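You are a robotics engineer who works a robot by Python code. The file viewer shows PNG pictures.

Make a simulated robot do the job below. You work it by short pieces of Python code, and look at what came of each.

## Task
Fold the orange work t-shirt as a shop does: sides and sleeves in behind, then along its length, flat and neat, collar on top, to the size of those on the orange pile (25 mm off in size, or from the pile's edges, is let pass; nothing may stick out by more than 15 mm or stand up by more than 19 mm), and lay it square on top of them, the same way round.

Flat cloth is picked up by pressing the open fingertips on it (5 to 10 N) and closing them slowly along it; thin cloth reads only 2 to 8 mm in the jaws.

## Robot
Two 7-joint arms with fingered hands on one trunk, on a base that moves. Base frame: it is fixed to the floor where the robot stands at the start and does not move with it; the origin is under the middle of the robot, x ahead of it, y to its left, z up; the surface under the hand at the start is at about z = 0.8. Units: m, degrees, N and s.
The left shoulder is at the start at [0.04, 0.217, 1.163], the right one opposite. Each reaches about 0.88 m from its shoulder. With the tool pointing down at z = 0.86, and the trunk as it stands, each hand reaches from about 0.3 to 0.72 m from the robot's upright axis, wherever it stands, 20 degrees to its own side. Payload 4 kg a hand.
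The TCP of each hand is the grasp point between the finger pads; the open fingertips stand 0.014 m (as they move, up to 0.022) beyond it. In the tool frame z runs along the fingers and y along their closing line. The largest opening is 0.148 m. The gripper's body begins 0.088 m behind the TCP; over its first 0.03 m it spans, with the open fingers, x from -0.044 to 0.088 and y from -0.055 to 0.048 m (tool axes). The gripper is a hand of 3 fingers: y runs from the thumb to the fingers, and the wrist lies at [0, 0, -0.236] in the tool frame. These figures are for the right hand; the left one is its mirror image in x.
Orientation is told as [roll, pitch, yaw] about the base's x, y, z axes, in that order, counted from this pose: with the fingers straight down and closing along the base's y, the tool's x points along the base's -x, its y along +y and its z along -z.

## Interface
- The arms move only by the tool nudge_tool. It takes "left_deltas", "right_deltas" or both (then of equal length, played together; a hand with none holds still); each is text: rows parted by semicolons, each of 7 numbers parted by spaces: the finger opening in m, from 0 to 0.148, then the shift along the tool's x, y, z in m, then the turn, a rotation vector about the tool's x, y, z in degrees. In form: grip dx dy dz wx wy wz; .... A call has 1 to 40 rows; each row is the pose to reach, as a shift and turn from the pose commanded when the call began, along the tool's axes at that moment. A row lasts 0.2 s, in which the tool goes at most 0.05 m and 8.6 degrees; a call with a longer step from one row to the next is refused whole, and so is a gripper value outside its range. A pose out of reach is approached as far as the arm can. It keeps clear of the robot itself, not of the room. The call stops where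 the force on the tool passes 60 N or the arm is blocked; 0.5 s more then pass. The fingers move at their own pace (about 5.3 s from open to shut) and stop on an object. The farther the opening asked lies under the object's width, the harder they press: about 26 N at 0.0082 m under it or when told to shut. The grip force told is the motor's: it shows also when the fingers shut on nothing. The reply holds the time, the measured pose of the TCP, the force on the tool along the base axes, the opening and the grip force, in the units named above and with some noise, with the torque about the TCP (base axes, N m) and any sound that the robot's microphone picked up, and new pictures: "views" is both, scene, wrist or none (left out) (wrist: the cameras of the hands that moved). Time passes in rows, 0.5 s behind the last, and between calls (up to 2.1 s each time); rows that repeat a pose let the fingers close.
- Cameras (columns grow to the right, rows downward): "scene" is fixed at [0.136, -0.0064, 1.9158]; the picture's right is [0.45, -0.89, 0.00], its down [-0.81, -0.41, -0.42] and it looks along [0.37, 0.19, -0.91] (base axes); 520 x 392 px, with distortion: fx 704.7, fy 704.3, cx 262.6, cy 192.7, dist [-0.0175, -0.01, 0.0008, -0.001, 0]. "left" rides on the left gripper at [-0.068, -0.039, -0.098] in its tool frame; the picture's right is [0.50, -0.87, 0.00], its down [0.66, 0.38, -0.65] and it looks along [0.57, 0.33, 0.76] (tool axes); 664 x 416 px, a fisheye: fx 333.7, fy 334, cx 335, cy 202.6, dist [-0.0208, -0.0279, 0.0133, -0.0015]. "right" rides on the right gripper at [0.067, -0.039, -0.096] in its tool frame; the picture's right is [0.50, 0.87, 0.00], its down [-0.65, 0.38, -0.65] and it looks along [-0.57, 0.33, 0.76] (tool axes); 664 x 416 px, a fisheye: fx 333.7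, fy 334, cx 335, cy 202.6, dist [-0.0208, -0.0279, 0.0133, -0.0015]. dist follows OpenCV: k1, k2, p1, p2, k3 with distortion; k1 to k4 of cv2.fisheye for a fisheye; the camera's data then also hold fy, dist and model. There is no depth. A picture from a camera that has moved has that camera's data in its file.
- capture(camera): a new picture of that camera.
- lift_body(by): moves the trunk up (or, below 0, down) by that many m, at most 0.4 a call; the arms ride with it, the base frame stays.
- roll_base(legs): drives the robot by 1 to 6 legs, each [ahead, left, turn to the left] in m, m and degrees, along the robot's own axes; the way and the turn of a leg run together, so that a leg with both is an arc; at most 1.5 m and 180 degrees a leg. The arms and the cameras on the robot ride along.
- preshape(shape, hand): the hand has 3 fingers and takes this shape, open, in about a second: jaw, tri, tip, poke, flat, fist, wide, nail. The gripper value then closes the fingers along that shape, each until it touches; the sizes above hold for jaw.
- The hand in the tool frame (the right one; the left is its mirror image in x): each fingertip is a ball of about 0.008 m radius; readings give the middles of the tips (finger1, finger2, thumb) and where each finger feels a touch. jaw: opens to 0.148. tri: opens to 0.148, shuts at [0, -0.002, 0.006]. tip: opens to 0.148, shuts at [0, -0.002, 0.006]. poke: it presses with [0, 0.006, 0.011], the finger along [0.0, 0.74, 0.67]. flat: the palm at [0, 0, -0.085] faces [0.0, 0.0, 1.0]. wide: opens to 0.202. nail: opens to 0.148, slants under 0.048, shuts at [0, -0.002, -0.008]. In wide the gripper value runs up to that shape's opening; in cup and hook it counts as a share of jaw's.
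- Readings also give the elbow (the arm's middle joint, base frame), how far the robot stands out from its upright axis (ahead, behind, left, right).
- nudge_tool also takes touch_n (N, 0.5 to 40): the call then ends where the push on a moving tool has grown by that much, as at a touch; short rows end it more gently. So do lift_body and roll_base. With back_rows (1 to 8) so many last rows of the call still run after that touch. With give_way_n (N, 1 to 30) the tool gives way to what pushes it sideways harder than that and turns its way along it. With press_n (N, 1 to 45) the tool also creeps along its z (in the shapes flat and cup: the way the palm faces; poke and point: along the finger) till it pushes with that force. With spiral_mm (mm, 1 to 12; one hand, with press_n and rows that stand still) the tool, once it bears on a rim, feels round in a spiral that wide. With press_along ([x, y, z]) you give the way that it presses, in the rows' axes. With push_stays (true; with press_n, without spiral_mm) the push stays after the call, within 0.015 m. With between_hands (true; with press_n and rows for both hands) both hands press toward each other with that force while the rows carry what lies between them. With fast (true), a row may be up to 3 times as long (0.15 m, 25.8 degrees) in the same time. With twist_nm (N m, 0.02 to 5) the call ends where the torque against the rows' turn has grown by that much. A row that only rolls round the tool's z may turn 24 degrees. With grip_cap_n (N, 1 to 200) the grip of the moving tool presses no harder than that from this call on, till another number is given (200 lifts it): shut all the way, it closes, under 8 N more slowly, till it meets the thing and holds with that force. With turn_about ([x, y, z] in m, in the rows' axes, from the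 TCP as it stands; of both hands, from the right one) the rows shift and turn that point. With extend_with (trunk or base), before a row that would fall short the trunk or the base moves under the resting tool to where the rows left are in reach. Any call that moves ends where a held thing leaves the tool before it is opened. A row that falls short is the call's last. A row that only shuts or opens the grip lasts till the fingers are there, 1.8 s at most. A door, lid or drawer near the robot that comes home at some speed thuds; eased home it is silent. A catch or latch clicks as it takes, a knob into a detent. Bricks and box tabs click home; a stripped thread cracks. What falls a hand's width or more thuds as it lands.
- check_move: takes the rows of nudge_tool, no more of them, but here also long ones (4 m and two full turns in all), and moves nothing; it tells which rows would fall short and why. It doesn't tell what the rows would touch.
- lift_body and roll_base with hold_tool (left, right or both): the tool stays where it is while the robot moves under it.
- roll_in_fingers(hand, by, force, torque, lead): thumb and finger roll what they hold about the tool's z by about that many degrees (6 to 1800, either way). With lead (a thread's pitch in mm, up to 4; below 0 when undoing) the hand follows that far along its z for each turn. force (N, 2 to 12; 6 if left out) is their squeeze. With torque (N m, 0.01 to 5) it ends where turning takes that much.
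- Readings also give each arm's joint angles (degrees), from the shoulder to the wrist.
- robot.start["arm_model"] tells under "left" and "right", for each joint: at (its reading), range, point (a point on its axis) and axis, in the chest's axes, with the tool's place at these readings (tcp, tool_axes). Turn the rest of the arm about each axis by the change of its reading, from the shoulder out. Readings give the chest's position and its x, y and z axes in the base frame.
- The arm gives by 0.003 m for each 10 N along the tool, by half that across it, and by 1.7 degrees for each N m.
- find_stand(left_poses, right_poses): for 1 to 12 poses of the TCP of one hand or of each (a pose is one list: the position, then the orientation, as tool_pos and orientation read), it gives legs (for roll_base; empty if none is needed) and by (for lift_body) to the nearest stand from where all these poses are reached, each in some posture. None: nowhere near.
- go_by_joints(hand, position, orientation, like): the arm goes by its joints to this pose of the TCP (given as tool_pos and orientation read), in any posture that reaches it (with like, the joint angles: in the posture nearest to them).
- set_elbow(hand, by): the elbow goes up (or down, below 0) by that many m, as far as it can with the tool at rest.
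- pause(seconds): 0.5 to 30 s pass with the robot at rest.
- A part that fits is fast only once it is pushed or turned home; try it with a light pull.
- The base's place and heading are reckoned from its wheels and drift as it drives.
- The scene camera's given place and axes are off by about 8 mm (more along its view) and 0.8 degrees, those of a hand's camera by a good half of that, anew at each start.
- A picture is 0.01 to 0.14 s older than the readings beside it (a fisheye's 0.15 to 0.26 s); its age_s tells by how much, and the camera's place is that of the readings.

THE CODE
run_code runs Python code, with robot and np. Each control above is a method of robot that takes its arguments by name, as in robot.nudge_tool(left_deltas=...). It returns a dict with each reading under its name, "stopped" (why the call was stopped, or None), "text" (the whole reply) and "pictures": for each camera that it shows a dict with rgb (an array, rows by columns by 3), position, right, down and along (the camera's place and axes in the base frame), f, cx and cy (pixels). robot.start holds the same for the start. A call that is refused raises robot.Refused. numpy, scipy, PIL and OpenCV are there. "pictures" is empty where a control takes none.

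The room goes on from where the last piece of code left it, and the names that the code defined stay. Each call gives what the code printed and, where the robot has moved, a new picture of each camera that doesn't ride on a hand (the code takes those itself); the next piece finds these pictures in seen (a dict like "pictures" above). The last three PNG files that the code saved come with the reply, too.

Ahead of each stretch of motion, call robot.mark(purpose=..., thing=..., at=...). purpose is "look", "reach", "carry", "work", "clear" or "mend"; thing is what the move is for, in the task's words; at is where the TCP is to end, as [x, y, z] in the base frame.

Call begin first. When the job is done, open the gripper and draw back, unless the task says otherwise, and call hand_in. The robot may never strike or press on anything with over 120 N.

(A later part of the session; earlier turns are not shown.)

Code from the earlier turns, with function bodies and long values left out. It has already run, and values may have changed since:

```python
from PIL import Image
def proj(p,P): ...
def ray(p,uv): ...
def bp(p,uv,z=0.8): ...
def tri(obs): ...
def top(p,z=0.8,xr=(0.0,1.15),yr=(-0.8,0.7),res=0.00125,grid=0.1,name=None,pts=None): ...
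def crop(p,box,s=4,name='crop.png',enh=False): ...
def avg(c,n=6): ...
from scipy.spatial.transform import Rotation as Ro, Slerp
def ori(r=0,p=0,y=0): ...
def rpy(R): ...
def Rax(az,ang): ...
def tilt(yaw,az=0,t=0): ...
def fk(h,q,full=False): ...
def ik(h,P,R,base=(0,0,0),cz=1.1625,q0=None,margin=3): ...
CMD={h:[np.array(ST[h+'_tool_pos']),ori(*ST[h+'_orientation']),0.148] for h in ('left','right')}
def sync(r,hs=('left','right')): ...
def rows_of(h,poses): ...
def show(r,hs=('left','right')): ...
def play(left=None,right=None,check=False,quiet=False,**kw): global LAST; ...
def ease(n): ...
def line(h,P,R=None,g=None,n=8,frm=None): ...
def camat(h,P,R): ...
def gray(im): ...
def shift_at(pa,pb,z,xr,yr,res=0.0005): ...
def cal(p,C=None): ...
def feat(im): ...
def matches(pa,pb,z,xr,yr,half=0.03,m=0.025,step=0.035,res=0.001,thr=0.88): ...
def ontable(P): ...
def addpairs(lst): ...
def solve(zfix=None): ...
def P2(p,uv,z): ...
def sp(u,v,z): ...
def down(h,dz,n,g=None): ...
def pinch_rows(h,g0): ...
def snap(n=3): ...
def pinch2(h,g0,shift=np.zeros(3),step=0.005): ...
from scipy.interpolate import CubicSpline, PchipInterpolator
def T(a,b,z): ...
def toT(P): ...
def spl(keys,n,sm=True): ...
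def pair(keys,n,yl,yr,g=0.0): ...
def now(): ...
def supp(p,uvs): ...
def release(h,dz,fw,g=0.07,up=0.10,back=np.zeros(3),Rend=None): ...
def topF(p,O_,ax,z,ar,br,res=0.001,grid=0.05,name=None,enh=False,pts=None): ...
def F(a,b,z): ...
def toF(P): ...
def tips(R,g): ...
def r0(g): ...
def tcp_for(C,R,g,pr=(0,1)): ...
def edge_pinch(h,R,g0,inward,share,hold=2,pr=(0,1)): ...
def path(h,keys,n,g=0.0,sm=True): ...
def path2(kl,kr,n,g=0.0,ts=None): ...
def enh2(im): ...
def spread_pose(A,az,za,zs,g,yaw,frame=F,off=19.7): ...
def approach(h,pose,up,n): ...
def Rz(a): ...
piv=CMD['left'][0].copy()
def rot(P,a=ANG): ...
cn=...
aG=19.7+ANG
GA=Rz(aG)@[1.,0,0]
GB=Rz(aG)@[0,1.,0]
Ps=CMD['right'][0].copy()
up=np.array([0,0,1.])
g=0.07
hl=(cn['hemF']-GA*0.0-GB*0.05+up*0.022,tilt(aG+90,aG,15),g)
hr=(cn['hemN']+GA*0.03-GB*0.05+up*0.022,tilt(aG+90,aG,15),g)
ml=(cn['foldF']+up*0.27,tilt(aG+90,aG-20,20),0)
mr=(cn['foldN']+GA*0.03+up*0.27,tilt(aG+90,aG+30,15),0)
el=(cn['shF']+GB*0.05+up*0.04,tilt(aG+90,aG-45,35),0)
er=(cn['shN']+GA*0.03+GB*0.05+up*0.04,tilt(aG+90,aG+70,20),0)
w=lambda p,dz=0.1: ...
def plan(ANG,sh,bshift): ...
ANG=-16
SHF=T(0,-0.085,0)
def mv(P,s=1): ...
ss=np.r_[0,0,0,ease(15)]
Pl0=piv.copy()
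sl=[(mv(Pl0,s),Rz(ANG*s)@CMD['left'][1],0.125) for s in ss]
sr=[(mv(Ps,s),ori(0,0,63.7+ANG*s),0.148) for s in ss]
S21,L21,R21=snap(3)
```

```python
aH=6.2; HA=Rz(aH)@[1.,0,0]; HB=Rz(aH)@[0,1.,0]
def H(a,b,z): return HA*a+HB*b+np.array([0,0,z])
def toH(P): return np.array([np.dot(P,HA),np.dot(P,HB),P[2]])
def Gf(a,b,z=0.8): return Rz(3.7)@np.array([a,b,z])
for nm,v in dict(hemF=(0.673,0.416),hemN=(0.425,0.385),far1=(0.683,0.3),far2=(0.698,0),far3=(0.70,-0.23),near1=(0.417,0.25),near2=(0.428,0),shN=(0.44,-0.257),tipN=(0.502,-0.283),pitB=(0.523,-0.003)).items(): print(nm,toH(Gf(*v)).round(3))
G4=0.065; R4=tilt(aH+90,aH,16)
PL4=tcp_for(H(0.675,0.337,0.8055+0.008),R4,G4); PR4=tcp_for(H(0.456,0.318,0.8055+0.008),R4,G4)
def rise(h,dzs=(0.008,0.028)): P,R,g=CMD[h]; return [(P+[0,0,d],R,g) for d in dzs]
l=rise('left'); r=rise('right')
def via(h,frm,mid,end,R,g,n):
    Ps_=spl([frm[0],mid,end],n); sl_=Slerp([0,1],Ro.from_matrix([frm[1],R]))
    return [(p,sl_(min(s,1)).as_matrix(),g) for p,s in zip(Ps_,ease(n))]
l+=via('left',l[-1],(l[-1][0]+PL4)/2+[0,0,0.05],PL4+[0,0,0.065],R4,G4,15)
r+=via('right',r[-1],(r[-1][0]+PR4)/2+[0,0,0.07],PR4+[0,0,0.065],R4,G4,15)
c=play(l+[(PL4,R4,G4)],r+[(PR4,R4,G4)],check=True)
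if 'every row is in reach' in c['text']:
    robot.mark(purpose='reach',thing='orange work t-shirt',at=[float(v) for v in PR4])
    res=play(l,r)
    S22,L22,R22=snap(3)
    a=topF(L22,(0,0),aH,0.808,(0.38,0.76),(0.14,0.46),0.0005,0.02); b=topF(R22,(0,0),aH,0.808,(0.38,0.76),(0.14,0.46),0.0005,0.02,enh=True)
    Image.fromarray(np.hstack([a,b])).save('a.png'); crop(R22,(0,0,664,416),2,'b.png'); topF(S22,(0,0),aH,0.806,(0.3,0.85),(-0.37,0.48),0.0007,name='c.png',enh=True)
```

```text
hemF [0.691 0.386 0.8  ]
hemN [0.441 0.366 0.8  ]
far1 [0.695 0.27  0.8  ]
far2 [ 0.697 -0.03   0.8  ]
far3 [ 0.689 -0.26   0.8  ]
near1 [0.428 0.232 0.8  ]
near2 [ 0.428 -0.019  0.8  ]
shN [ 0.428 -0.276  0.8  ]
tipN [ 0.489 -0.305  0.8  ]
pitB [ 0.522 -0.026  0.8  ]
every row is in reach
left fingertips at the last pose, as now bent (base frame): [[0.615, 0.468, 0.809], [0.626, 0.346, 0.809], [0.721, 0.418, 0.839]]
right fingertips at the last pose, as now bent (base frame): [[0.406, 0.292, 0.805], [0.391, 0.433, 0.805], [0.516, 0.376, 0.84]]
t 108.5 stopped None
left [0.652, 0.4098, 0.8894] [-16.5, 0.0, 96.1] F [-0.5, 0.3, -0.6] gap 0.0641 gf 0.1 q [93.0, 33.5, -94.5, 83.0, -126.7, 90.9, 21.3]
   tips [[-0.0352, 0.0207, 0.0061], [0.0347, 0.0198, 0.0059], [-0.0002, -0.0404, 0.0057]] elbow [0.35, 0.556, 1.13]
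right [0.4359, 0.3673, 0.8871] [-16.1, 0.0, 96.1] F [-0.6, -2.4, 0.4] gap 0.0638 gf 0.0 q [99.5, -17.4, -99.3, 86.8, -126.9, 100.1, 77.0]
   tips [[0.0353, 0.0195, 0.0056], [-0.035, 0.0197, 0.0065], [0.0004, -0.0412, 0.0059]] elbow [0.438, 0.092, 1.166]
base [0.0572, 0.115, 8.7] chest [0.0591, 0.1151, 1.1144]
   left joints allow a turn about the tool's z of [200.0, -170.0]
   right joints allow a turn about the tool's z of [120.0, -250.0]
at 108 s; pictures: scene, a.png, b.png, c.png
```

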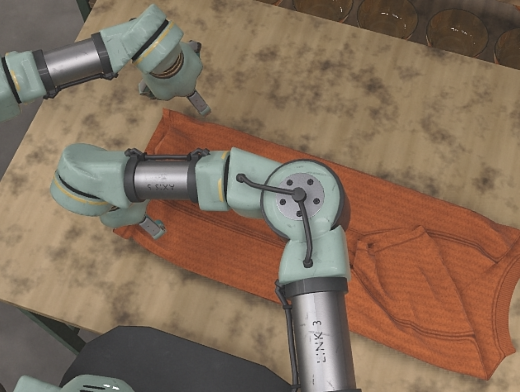

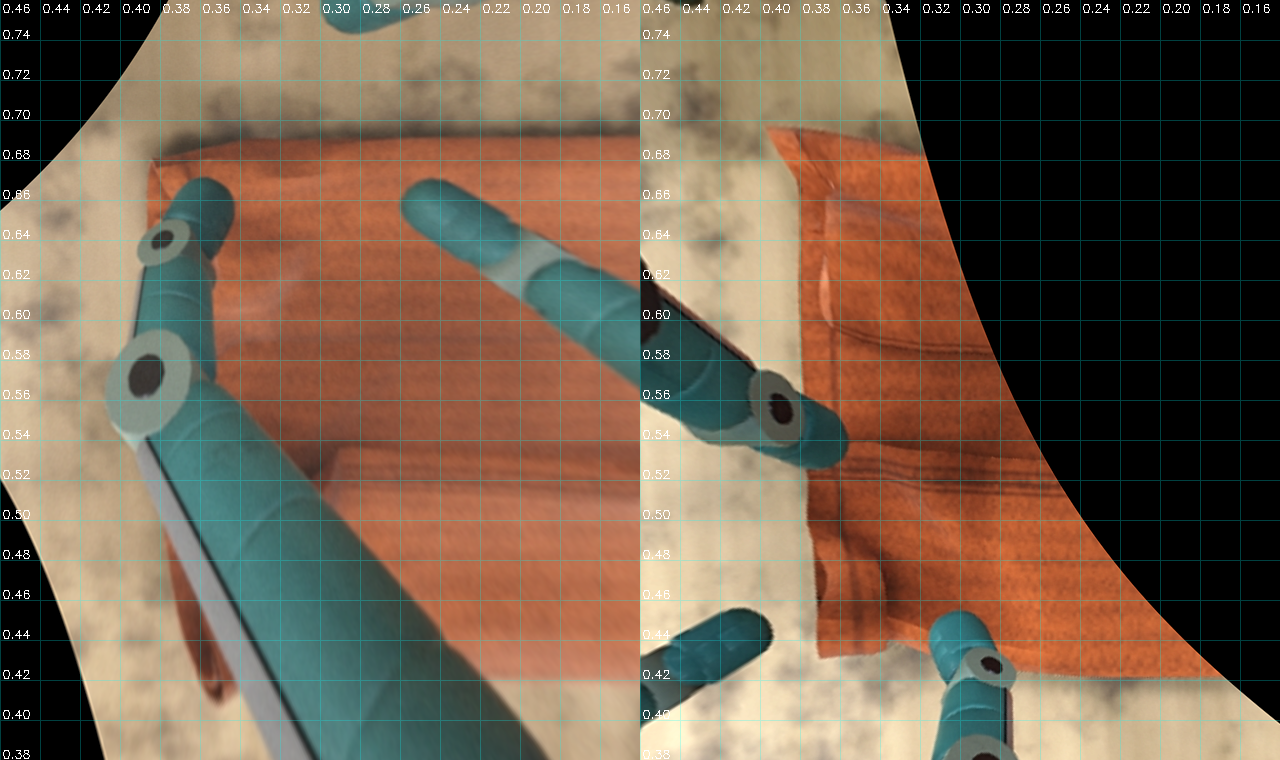

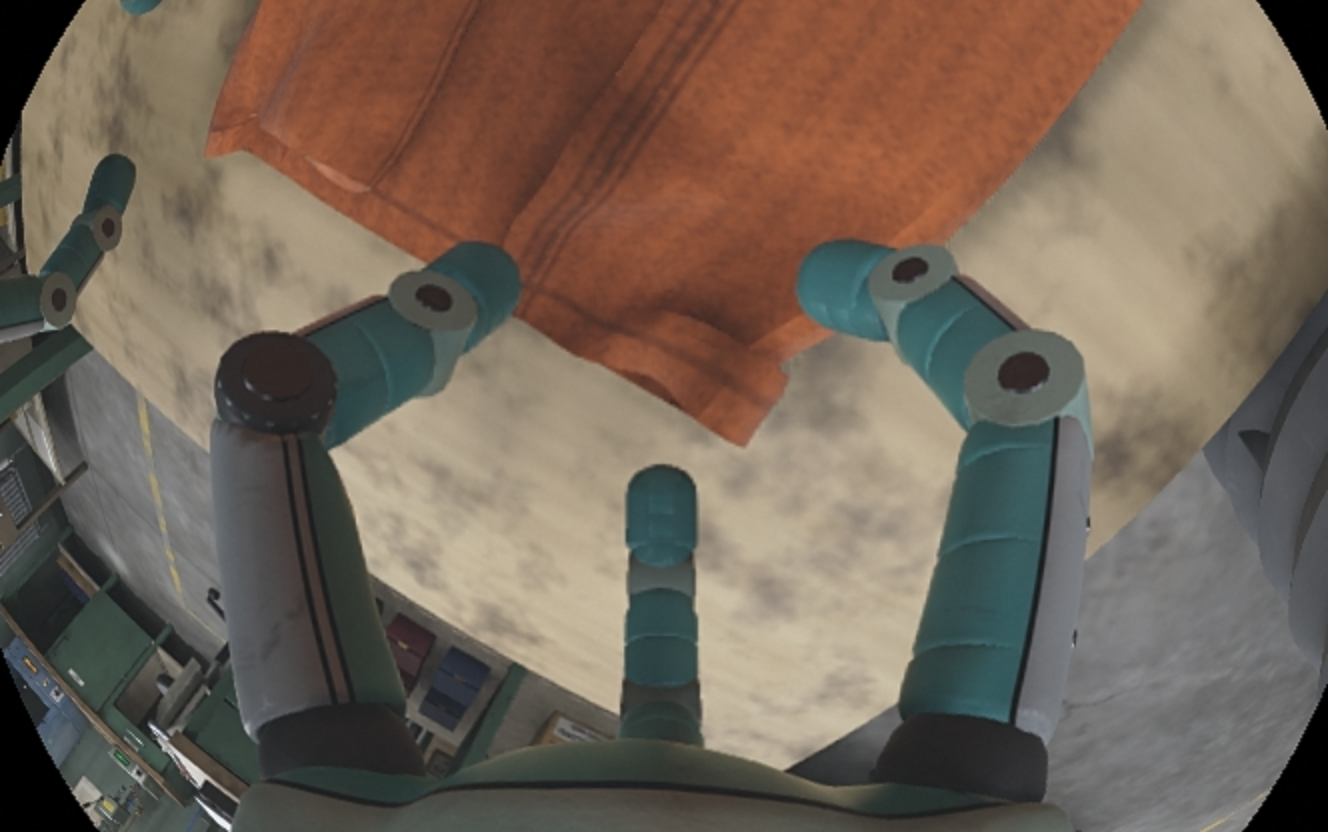

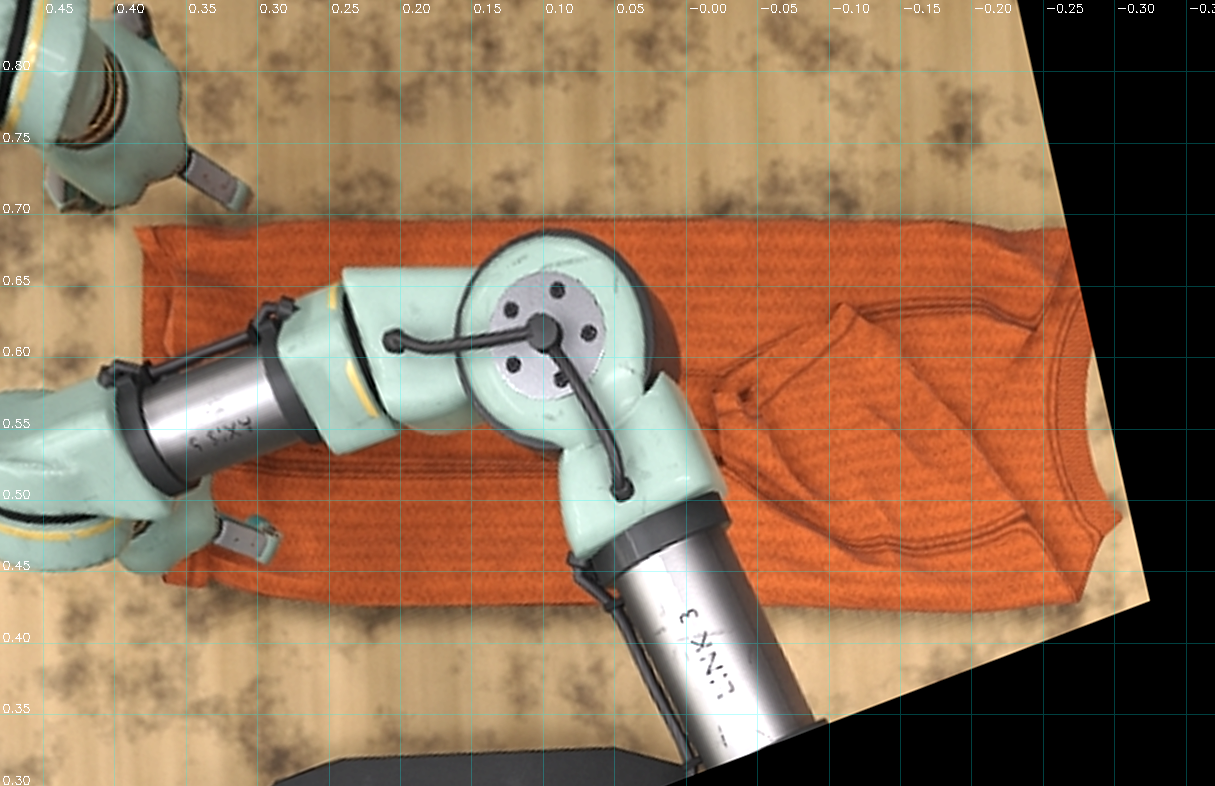

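```python
PL4=tcp_for(H(0.668,0.325,0.8035+0.008),R4,G4); PR4=tcp_for(H(0.447,0.319,0.8035+0.008),R4,G4)
l=line('left',PL4+[0,0,0.008],R4,G4,5)+[(PL4+[0,0,0.003],R4,G4),(PL4,R4,G4)]
r=line('right',PR4+[0,0,0.008],R4,G4,5)+[(PR4+[0,0,0.003],R4,G4),(PR4,R4,G4)]
res=play(l,r)
robot.mark(purpose='work',thing='orange work t-shirt',at=[float(v) for v in PR4])
res=play(edge_pinch('left',R4,G4,-HB,0.8),edge_pinch('right',R4,G4,-HB,0.8),press_n=6)
S23,L23,R23=snap(2)
crop(R23,(0,0,664,416),2,'a.png'); crop(L23,(0,0,664,416),2,'b.png'); crop(S23,(0,0,520,392),2,'c.png')
```

```text
t 110.4 stopped None
left [0.6467, 0.3975, 0.8234] [-16.6, -0.1, 96.1] F [0.2, 0.2, 2.3] gap 0.0641 gf 0.0 q [85.9, 32.5, -94.9, 83.5, -130.6, 85.3, 26.7]
   tips [[-0.0352, 0.0207, 0.0061], [0.0352, 0.0191, 0.0052], [-0.0002, -0.0404, 0.0057]] elbow [0.353, 0.551, 1.09]
right [0.4261, 0.3678, 0.8237] [-16.0, -0.2, 96.1] F [-1.3, -1.6, 9.4] gap 0.0647 gf 0.1 q [92.4, -18.7, -104.3, 86.5, -131.5, 96.1, 81.7]
   tips [[0.0348, 0.0184, 0.0057], [-0.0347, 0.0187, 0.0053], [0.0004, -0.0412, 0.0059]] elbow [0.437, 0.1, 1.122]
base [0.0572, 0.115, 8.7] chest [0.058, 0.1143, 1.1145]
   left joints allow a turn about the tool's z of [210.0, -170.0]
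   right joints allow a turn about the tool's z of [110.0, -260.0]
t 113.8 stopped None
left [0.6375, 0.3762, 0.8153] [-16.8, -0.1, 96.1] F [0.1, 2.3, 4.1] gap 0.014 gf 25.8 q [85.2, 31.5, -95.3, 86.7, -133.0, 85.8, 31.2]
   tips [[-0.0082, 0.0026, 0.003], [0.0076, 0.0028, 0.0036], [0.0002, -0.0098, 0.0028]] elbow [0.356, 0.546, 1.085]
right [0.416, 0.3466, 0.8173] [-16.3, -0.3, 96.1] F [0.7, 0.4, 6.5] gap 0.0174 gf 25.7 q [92.3, -16.2, -105.1, 93.4, -133.6, 96.5, 86.2]
   tips [[0.0087, 0.0034, 0.0015], [-0.0105, 0.0029, 0.002], [0.0002, -0.0101, 0.0032]] elbow [0.446, 0.086, 1.121]
base [0.0572, 0.1151, 8.7] chest [0.0583, 0.1147, 1.1145]
   left joints allow a turn about the tool's z of [210.0, -160.0]
   right joints allow a turn about the tool's z of [110.0, -270.0]
at 114 s; pictures: scene, a.png, b.png, c.png
```

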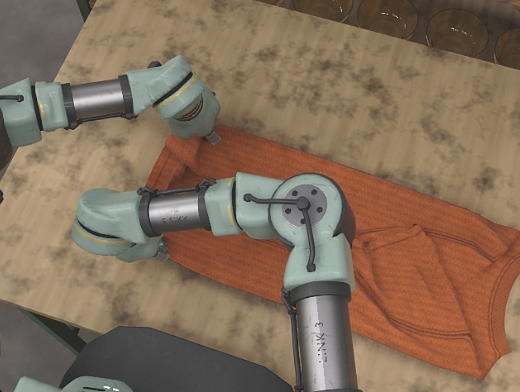

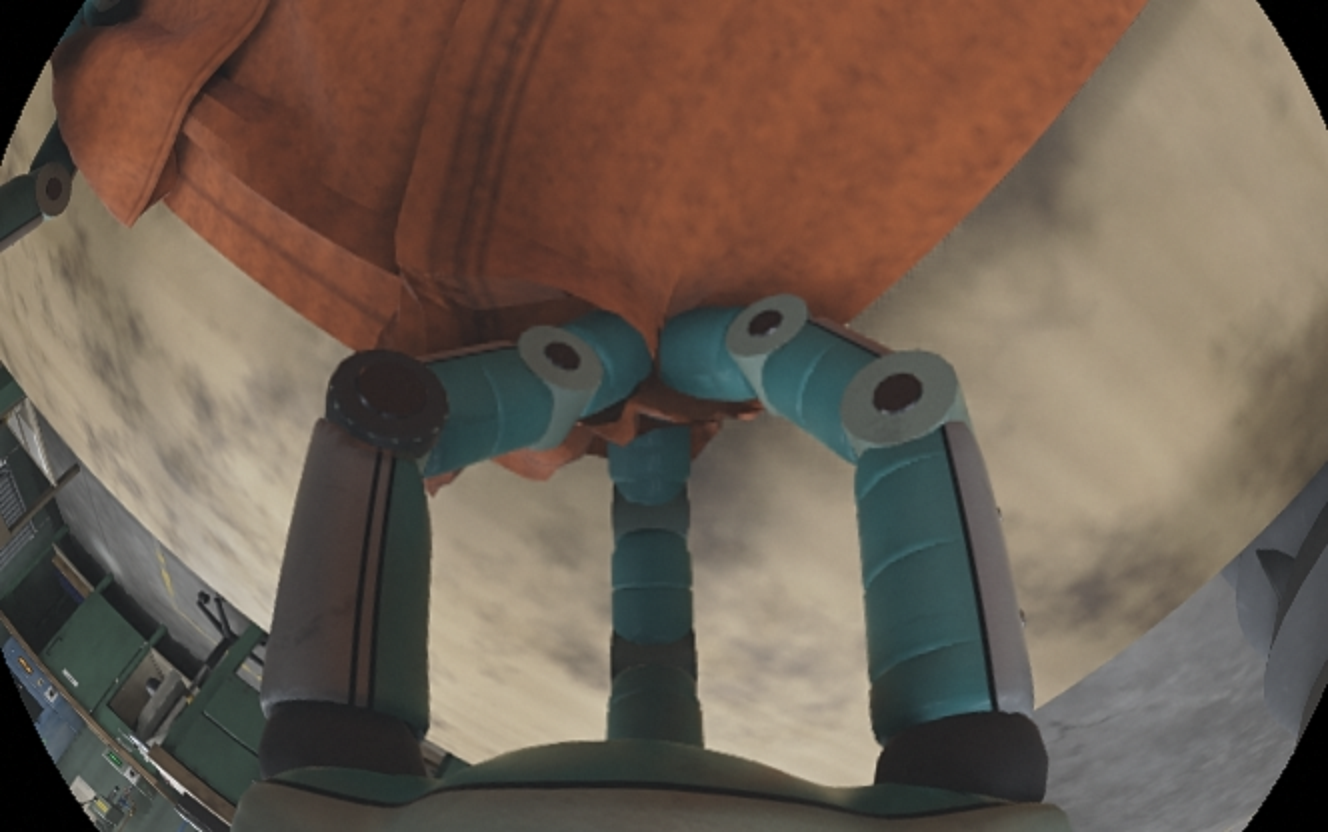

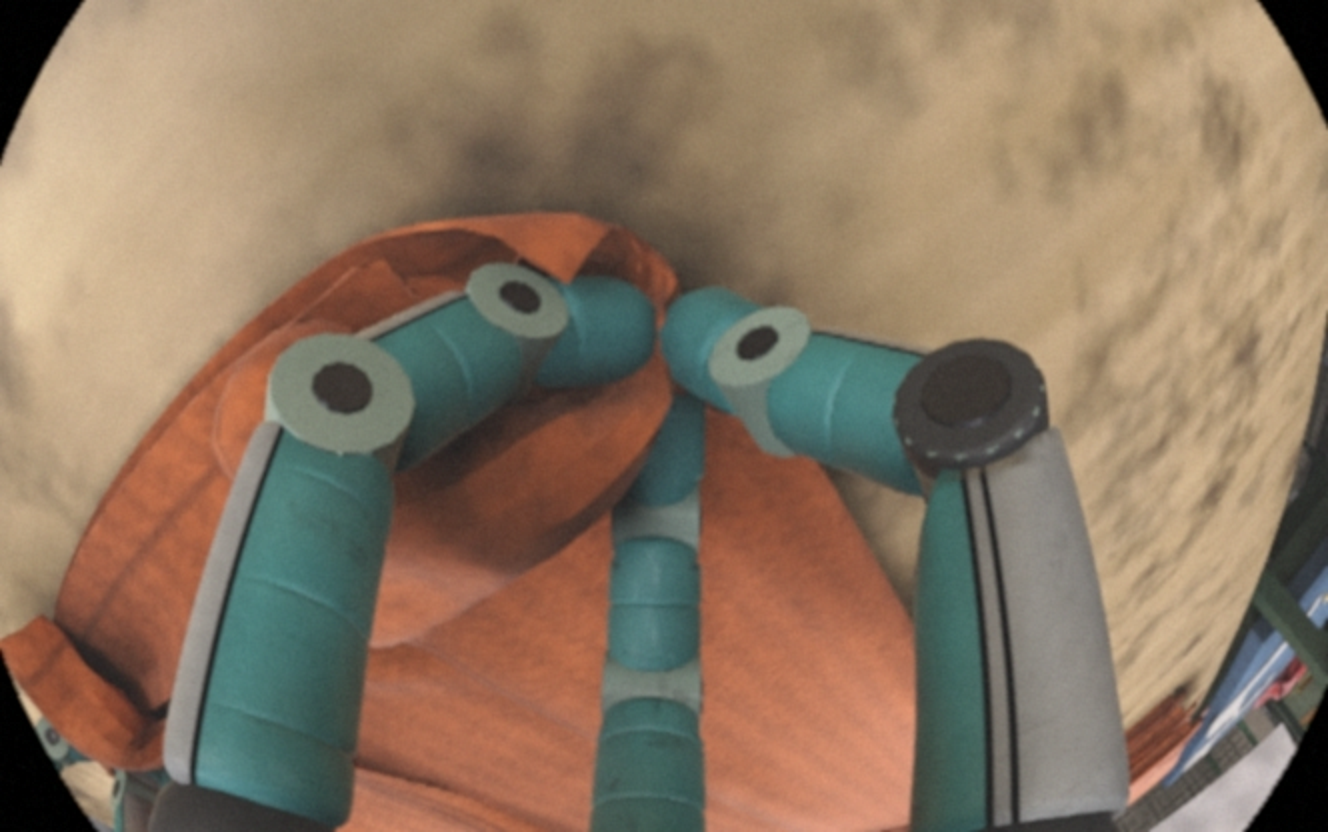

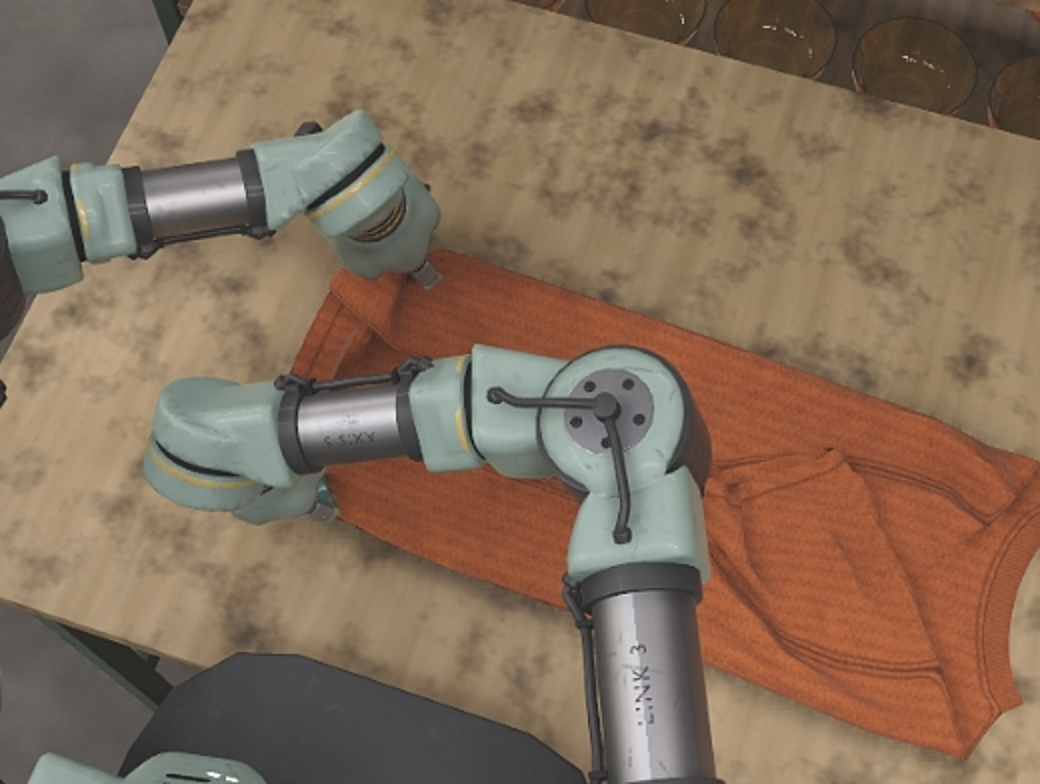

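```python
def tv(yaw,tx,ty,az0=aH):
    "tool with yaw whose fingers swing tx ahead and ty to the left (degrees) in a frame of azimuth az0"
    return tilt(yaw,az0+np.degrees(np.arctan2(ty,tx)),np.hypot(tx,ty))
def path3(kl,kr,n,fr,az0,g=0.0,ts=None):
    kl=np.array(kl,float); kr=np.array(kr,float)
    if ts is None:
        ts=np.r_[0,np.cumsum(np.maximum(np.linalg.norm(np.diff(kl[:,:3],axis=0),axis=1),np.linalg.norm(np.diff(kr[:,:3],axis=0),axis=1)))]; ts/=ts[-1]
    return [[(fr(*k[:3]),tv(k[3],k[4],k[5],az0),g) for k in PchipInterpolator(ts,ks)(np.minimum(ease(n),1))] for ks in (kl,kr)]
pl,pr=toH(CMD['left'][0]),toH(CMD['right'][0]); print(pl,pr)
Y=96.1
kl=[[*pl,Y,16.7,0],[0.676,0.28,0.855,Y,16,0],[0.677,0.235,0.905,Y,15,0],[0.677,0.16,0.975,Y,14,0],[0.677,0.10,1.01,Y,13,0]]
kr=[[*pr,Y,16.3,0],[0.450,0.277,0.856,Y,15,1],[0.449,0.233,0.905,Y,13,4],[0.449,0.16,0.975,Y,10,8],[0.449,0.10,1.01,Y,8,11]]
l,r=path3(kl,kr,12,H,aH)
c=play(l,r,check=True)
if 'every row is in reach' in c['text']:
    robot.mark(purpose='work',thing='orange work t-shirt',at=[float(v) for v in H(0.449,-0.18,0.85)])
    res=play(l,r)
    S24,L24,R24=snap(2)
    crop(R24,(0,0,664,416),2,'a.png'); crop(L24,(0,0,664,416),2,'b.png'); crop(S24,(0,0,520,392),2,'c.png')
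```

```text
[0.6744006 0.30515   0.8153   ] [0.45099938 0.29964499 0.8173    ]
every row is in reach
left fingertips at the last pose, as now bent (base frame): [[0.66, 0.181, 1.003], [0.661, 0.164, 1.003], [0.674, 0.173, 1.005]]
right fingertips at the last pose, as now bent (base frame): [[0.434, 0.139, 1.004], [0.432, 0.158, 1.008], [0.446, 0.149, 1.006]]
t 120.0 stopped None
left [0.6628, 0.1699, 1.0071] [-13.0, -0.2, 96.2] F [-0.6, 0.1, -0.7] gap 0.0137 gf 25.5 q [105.3, 1.1, -93.1, 62.3, -120.4, 106.4, 24.6]
   tips [[-0.0082, 0.0026, 0.003], [0.0076, 0.0028, 0.0036], [0.0002, -0.0098, 0.0028]] elbow [0.413, 0.365, 1.21]
right [0.4355, 0.1468, 1.0082] [-7.9, -10.5, 96.8] F [0.4, 0.0, -0.2] gap 0.0171 gf 26.3 q [106.9, 24.8, -83.3, 124.7, -111.5, 101.4, 73.0]
   tips [[0.0087, 0.0034, 0.0015], [-0.0105, 0.0029, 0.002], [0.0002, -0.0101, 0.0032]] elbow [0.471, -0.169, 1.218]
base [0.0572, 0.115, 8.7] chest [0.0597, 0.1122, 1.1144]
   left joints allow a turn about the tool's z of [200.0, -160.0]
   right joints allow a turn about the tool's z of [140.0, -250.0]
at 120 s; pictures: scene, a.png, b.png, c.png
```

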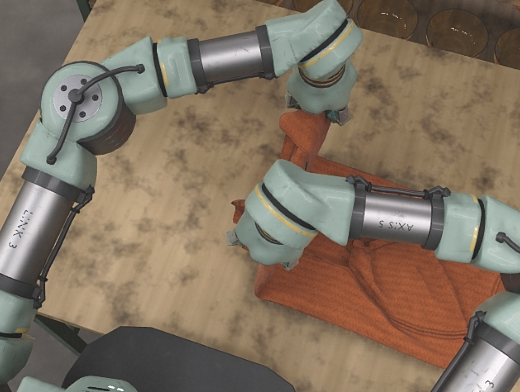

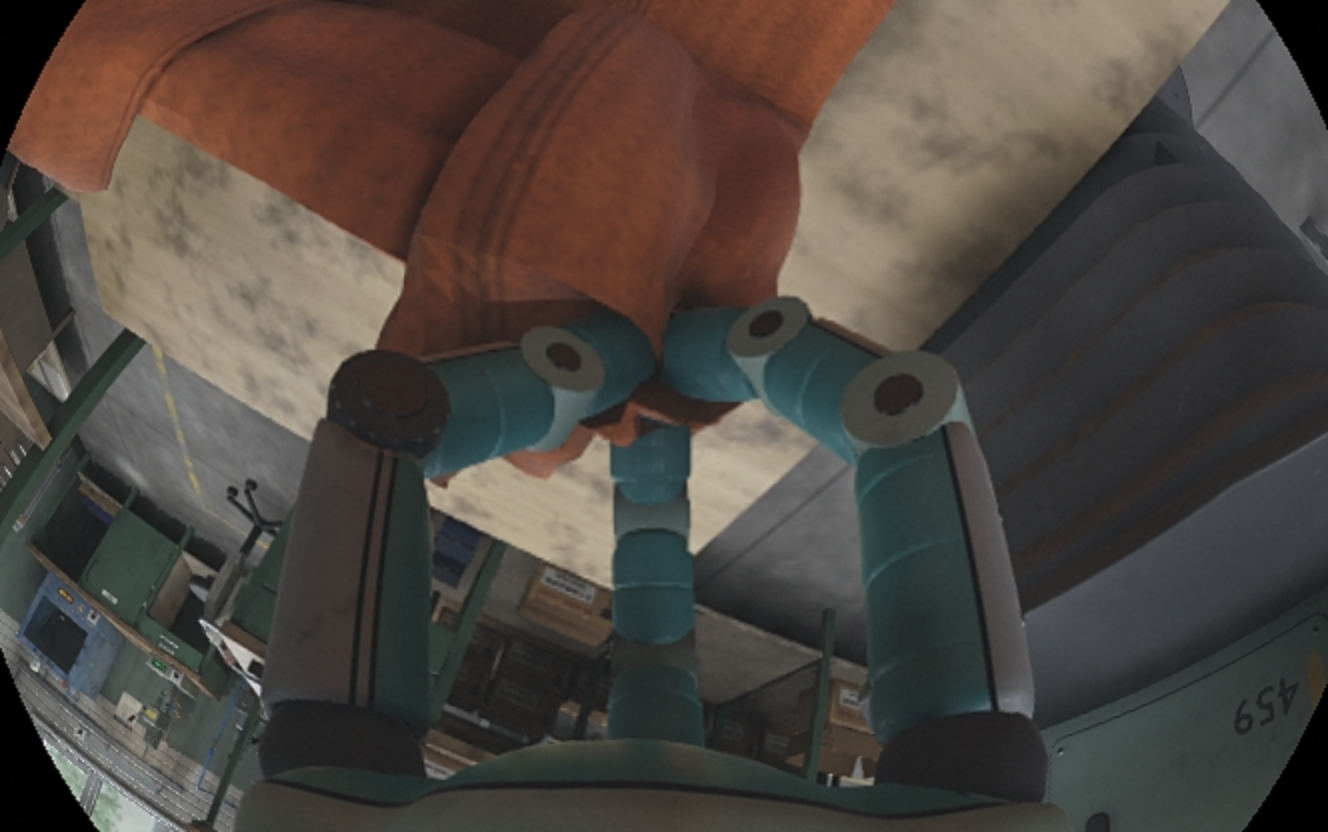

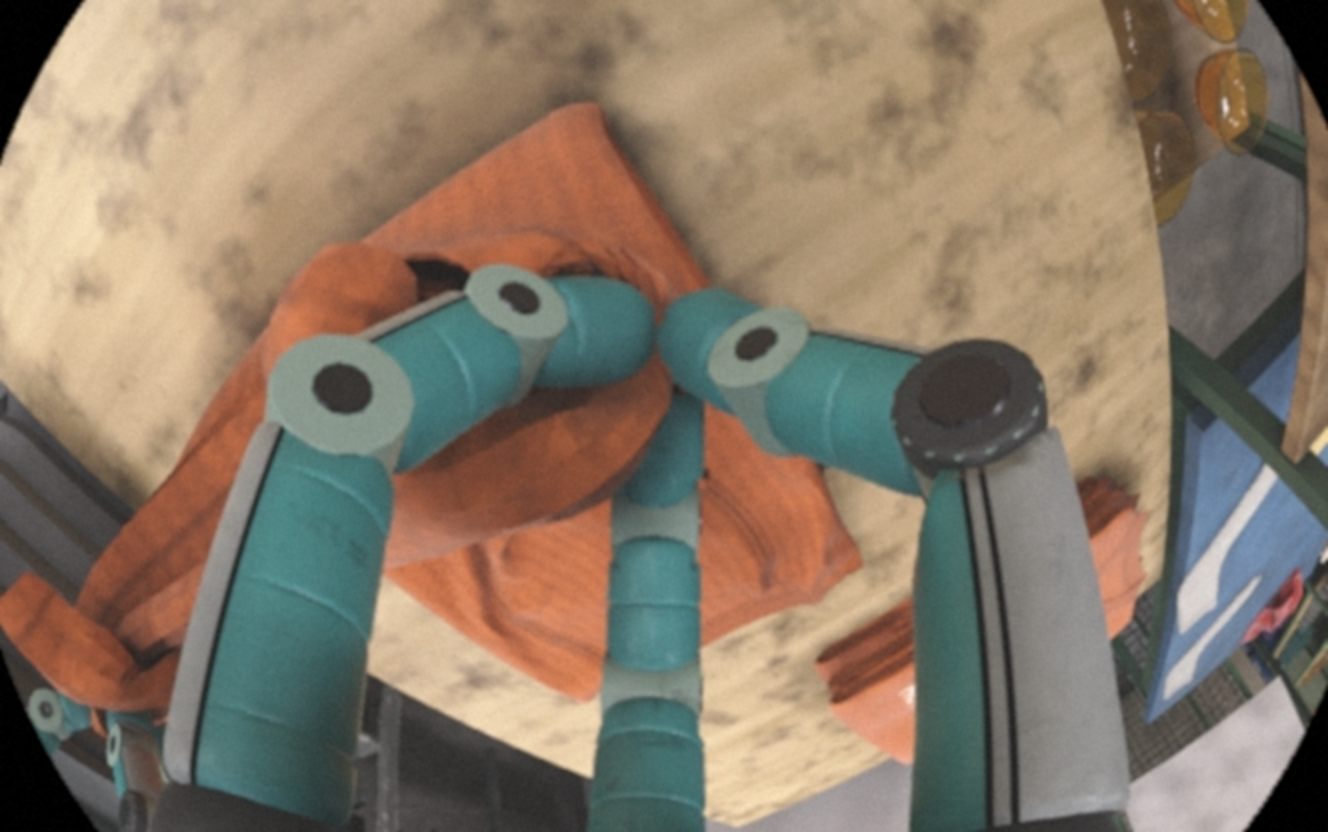

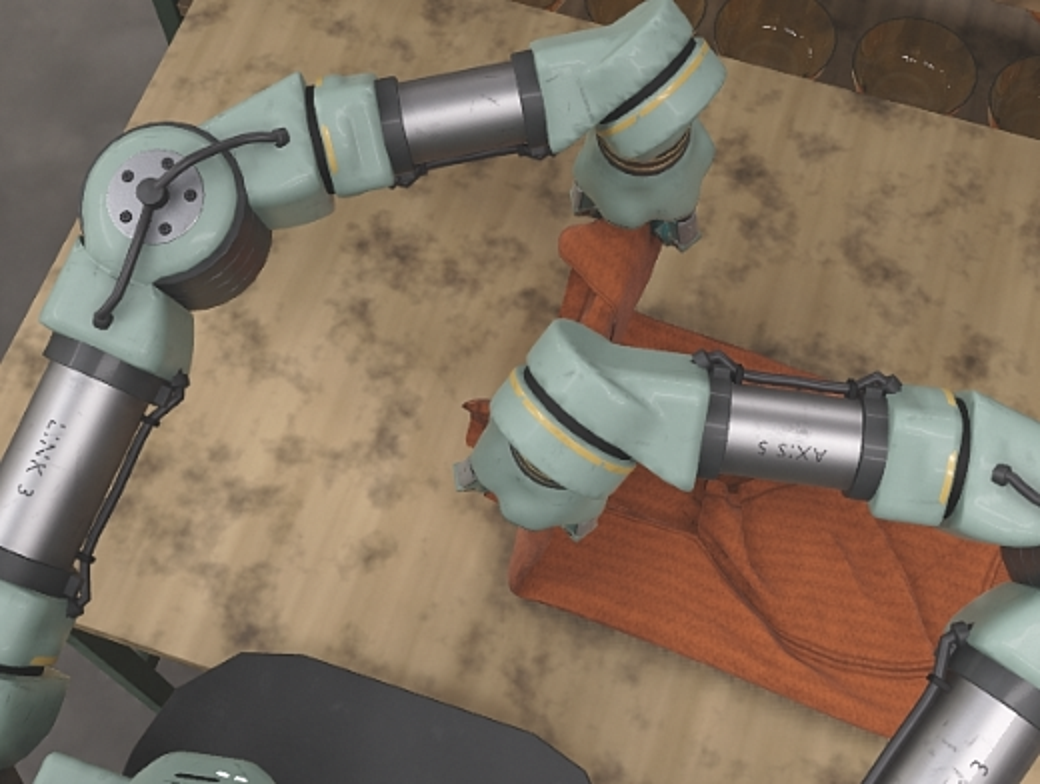

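```python
dB=T(0,-0.11,0)
def second(pl,pr):
    kl=[[*pl,Y,13,0],[0.677,-0.08,0.962,Y,15,-5],[0.677,-0.135,0.905,Y,17,-9],[0.677,-0.168,0.865,Y,18,-12]]
    kr=[[*pr,Y,8,11],[0.449,-0.08,0.962,Y,5,17],[0.449,-0.135,0.905,Y,2,24],[0.449,-0.168,0.865,Y,0,28]]
    return path3(kl,kr,10,H,aH)
l,r=second(toH(CMD['left'][0]+dB),toH(CMD['right'][0]+dB))
sh=lambda ps:[(P-dB,R,g) for P,R,g in ps]
ext=lambda ps:ps+[(ps[-1][0]+H(0,-0.025,-0.025),ps[-1][1],0)]
c=play(sh(ext(l)),sh(ext(r)),check=True)
if 'every row is in reach' in c['text']:
    res=robot.roll_base(legs=[[0,-0.11,0]]); sync(res); print(res['stopped'],toT([*res['robot x, y, heading'][:2],0]),res['robot x, y, heading'])
    l,r=second(toH(CMD['left'][0]),toH(CMD['right'][0]))
    res=play(l,r)
    S25,L25,R25=snap(2)
    crop(R25,(0,0,664,416),2,'a.png'); crop(L25,(0,0,664,416),2,'b.png'); topF(S25,(0,0),aH,0.812,(0.33,0.8),(-0.35,0.2),0.0006,name='c.png',enh=True)
```

```text
every row is in reach
left fingertips at the last pose, as now bent (base frame): [[0.676, -0.002, 0.83], [0.676, -0.019, 0.834], [0.688, -0.009, 0.836]]
right fingertips at the last pose, as now bent (base frame): [[0.449, -0.043, 0.833], [0.447, -0.027, 0.842], [0.461, -0.034, 0.836]]
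None [ 0.06960789 -0.00458166  0.        ] [0.0695, 0.006, 9.0]
t 125.5 stopped None
left [0.6911, -0.0921, 0.8646] [-18.2, 11.7, 94.3] F [-0.9, 0.1, -1.0] gap 0.0137 gf 26.0 q [86.6, -12.9, -89.9, 54.6, -129.0, 83.3, 42.9]
   tips [[-0.0082, 0.0026, 0.003], [0.0076, 0.0028, 0.0036], [0.0002, -0.0098, 0.0028]] elbow [0.438, 0.17, 1.095]
right [0.4647, -0.1194, 0.865] [0.0, -28.0, 95.8] F [-0.7, 2.9, -1.3] gap 0.0171 gf 25.9 q [78.3, 64.9, -84.1, 131.3, -107.4, 74.9, 45.8]
   tips [[0.0087, 0.0034, 0.0015], [-0.0105, 0.0029, 0.002], [0.0002, -0.0101, 0.0032]] elbow [0.371, -0.489, 1.081]
base [0.0695, 0.006, 9.0] chest [0.0763, 0.0035, 1.1144]
   left joints allow a turn about the tool's z of [220.0, -140.0]
   right joints allow a turn about the tool's z of [130.0, -220.0]
at 126 s; pictures: scene, a.png, b.png, c.png
```

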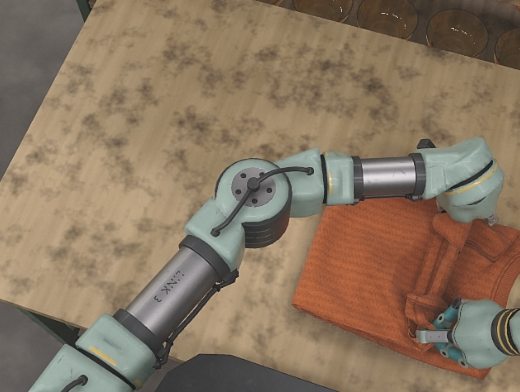

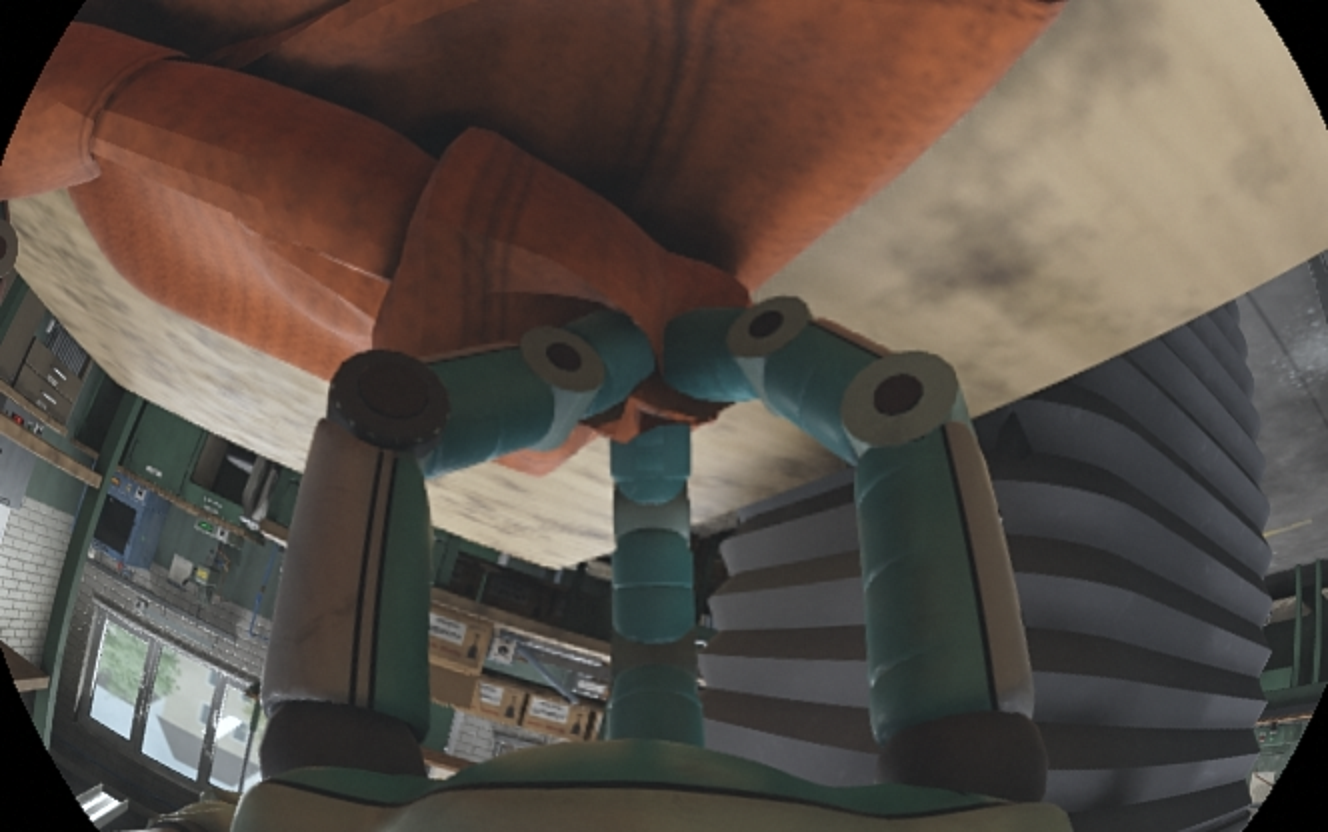

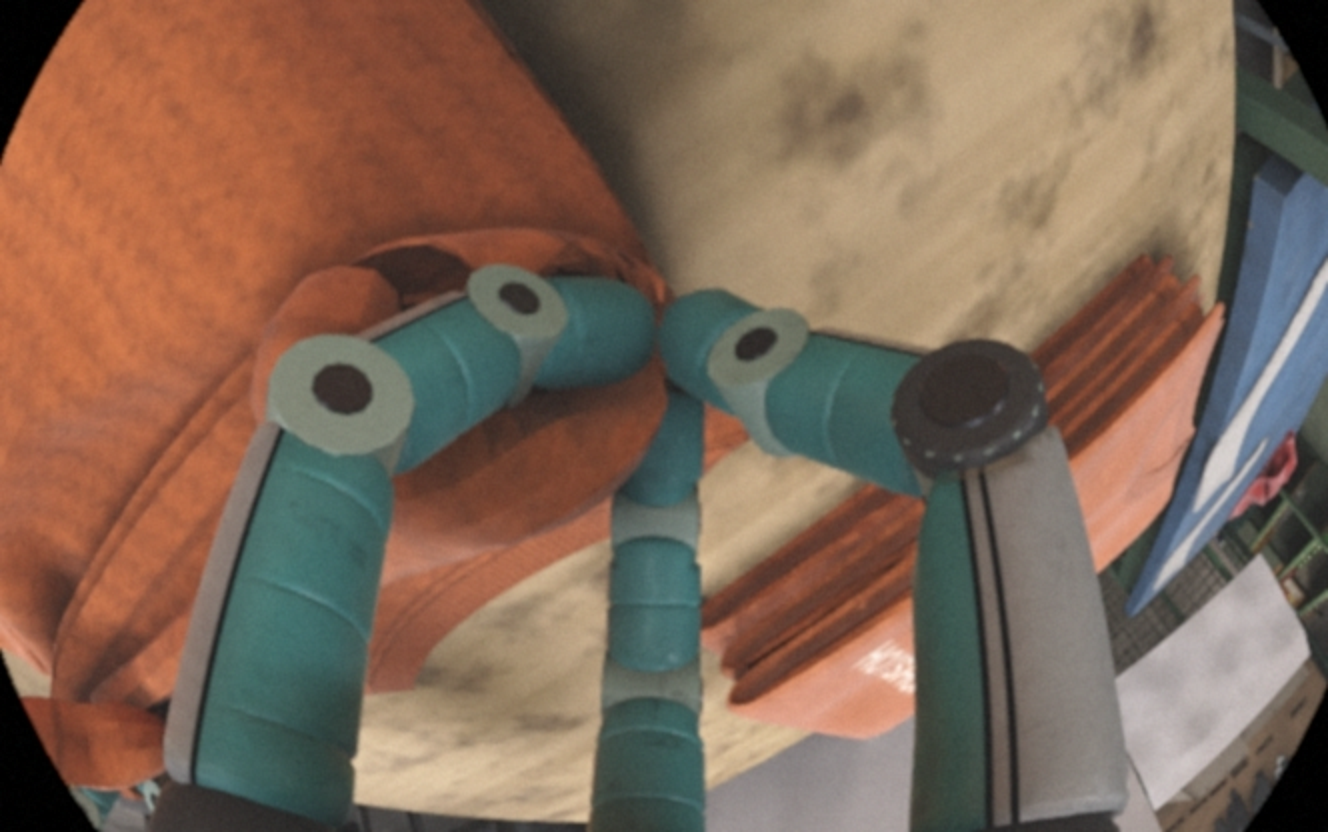

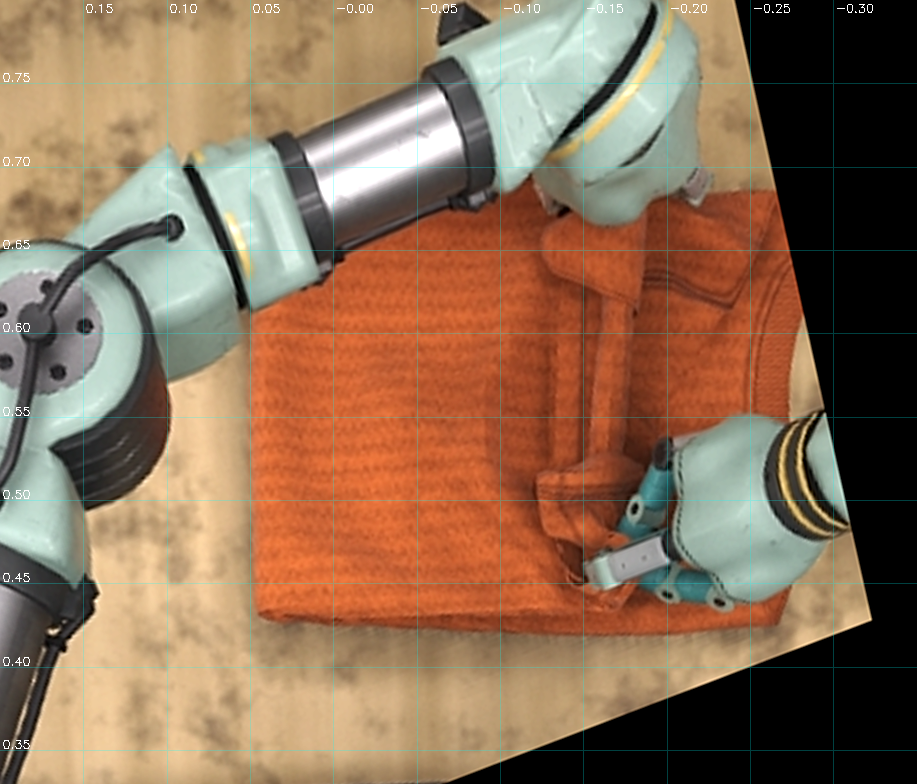

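```python
pl,pr=toH(CMD['left'][0]),toH(CMD['right'][0])
kl=[[*pl,Y,18,-12],[0.677,-0.186,0.840,Y,18,-14]]; kr=[[*pr,Y,0,28],[0.449,-0.186,0.842,Y,4,14]]
l,r=path3(kl,kr,4,H,aH)
for i,gg in enumerate((0.012,0.018,0.024,0.03)):
    s=(i+1)/4
    l.append((H(0.677,-0.186-0.008*s,0.840),tv(Y,18,-14-4*s),gg)); r.append((H(0.449,-0.186-0.008*s,0.842-0.002*s),tv(Y,4+3*s,14-14*s),gg))
l2,r2=path3([[0.677,-0.194,0.840,Y,18,-18],[0.675,-0.235,0.842,Y,20,-26],[0.672,-0.265,0.846,Y,22,-32],[0.668,-0.272,0.885,Y,22,-34]],
            [[0.449,-0.194,0.840,Y,7,0],[0.451,-0.235,0.839,Y,8,-6],[0.453,-0.272,0.841,Y,8,-10],[0.456,-0.28,0.885,Y,8,-8]],9,H,aH,0.03)
l+=l2; r+=r2
c=play(l,r,check=True)
```

```text
every row is in reach
left fingertips at the last pose, as now bent (base frame): [[0.693, -0.191, 0.877], [0.691, -0.206, 0.886], [0.703, -0.196, 0.886]]
right fingertips at the last pose, as now bent (base frame): [[0.482, -0.238, 0.884], [0.48, -0.22, 0.881], [0.494, -0.229, 0.883]]
at 127 s; pictures: scene
```

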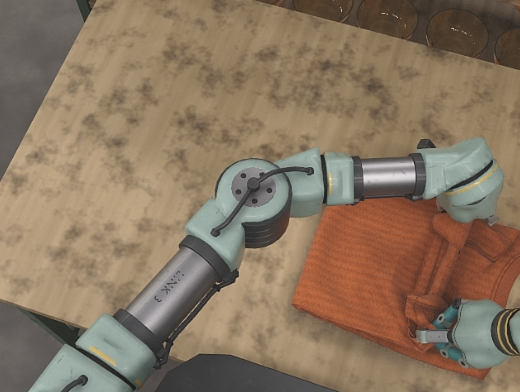

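```python
l=l[:8]+[(P+[0,0,0.004],R,g) for P,R,g in l[8:]]
robot.mark(purpose='clear',thing='orange work t-shirt',at=[float(v) for v in r[-1][0]])
res=play(l,r)
S26,L26,R26=snap(2)
crop(R26,(0,0,664,416),2,'a.png'); crop(L26,(0,0,664,416),2,'b.png'); topF(S26,(0,0),aH,0.812,(0.33,0.8),(-0.35,0.2),0.0006,name='c.png',enh=True)
```

```text
t 130.5 stopped None
left [0.693, -0.1968, 0.8887] [-25.1, 32.9, 88.5] F [-1.2, -0.3, -1.4] gap 0.0314 gf 0.0 q [79.3, -15.8, -80.1, 55.6, -131.4, 63.9, 51.9]
   tips [[-0.0202, 0.0124, 0.0059], [0.02, 0.012, 0.0064], [0.0003, -0.023, 0.0052]] elbow [0.431, 0.152, 1.057]
right [0.4837, -0.2306, 0.8847] [-8.2, 8.1, 95.5] F [0.0, -1.3, 0.1] gap 0.0297 gf 0.1 q [100.5, 61.0, -102.4, 138.1, -134.4, 110.5, 44.1]
   tips [[0.02, 0.0115, 0.0059], [-0.0191, 0.0123, 0.0063], [-0.0004, -0.0229, 0.0062]] elbow [0.39, -0.473, 1.147]
base [0.0695, 0.006, 9.0] chest [0.0762, 0.0033, 1.1151]
   left joints allow a turn about the tool's z of [230.0, -140.0]
   right joints allow a turn about the tool's z of [160.0, -230.0]
at 131 s; pictures: scene, a.png, b.png, c.png
```

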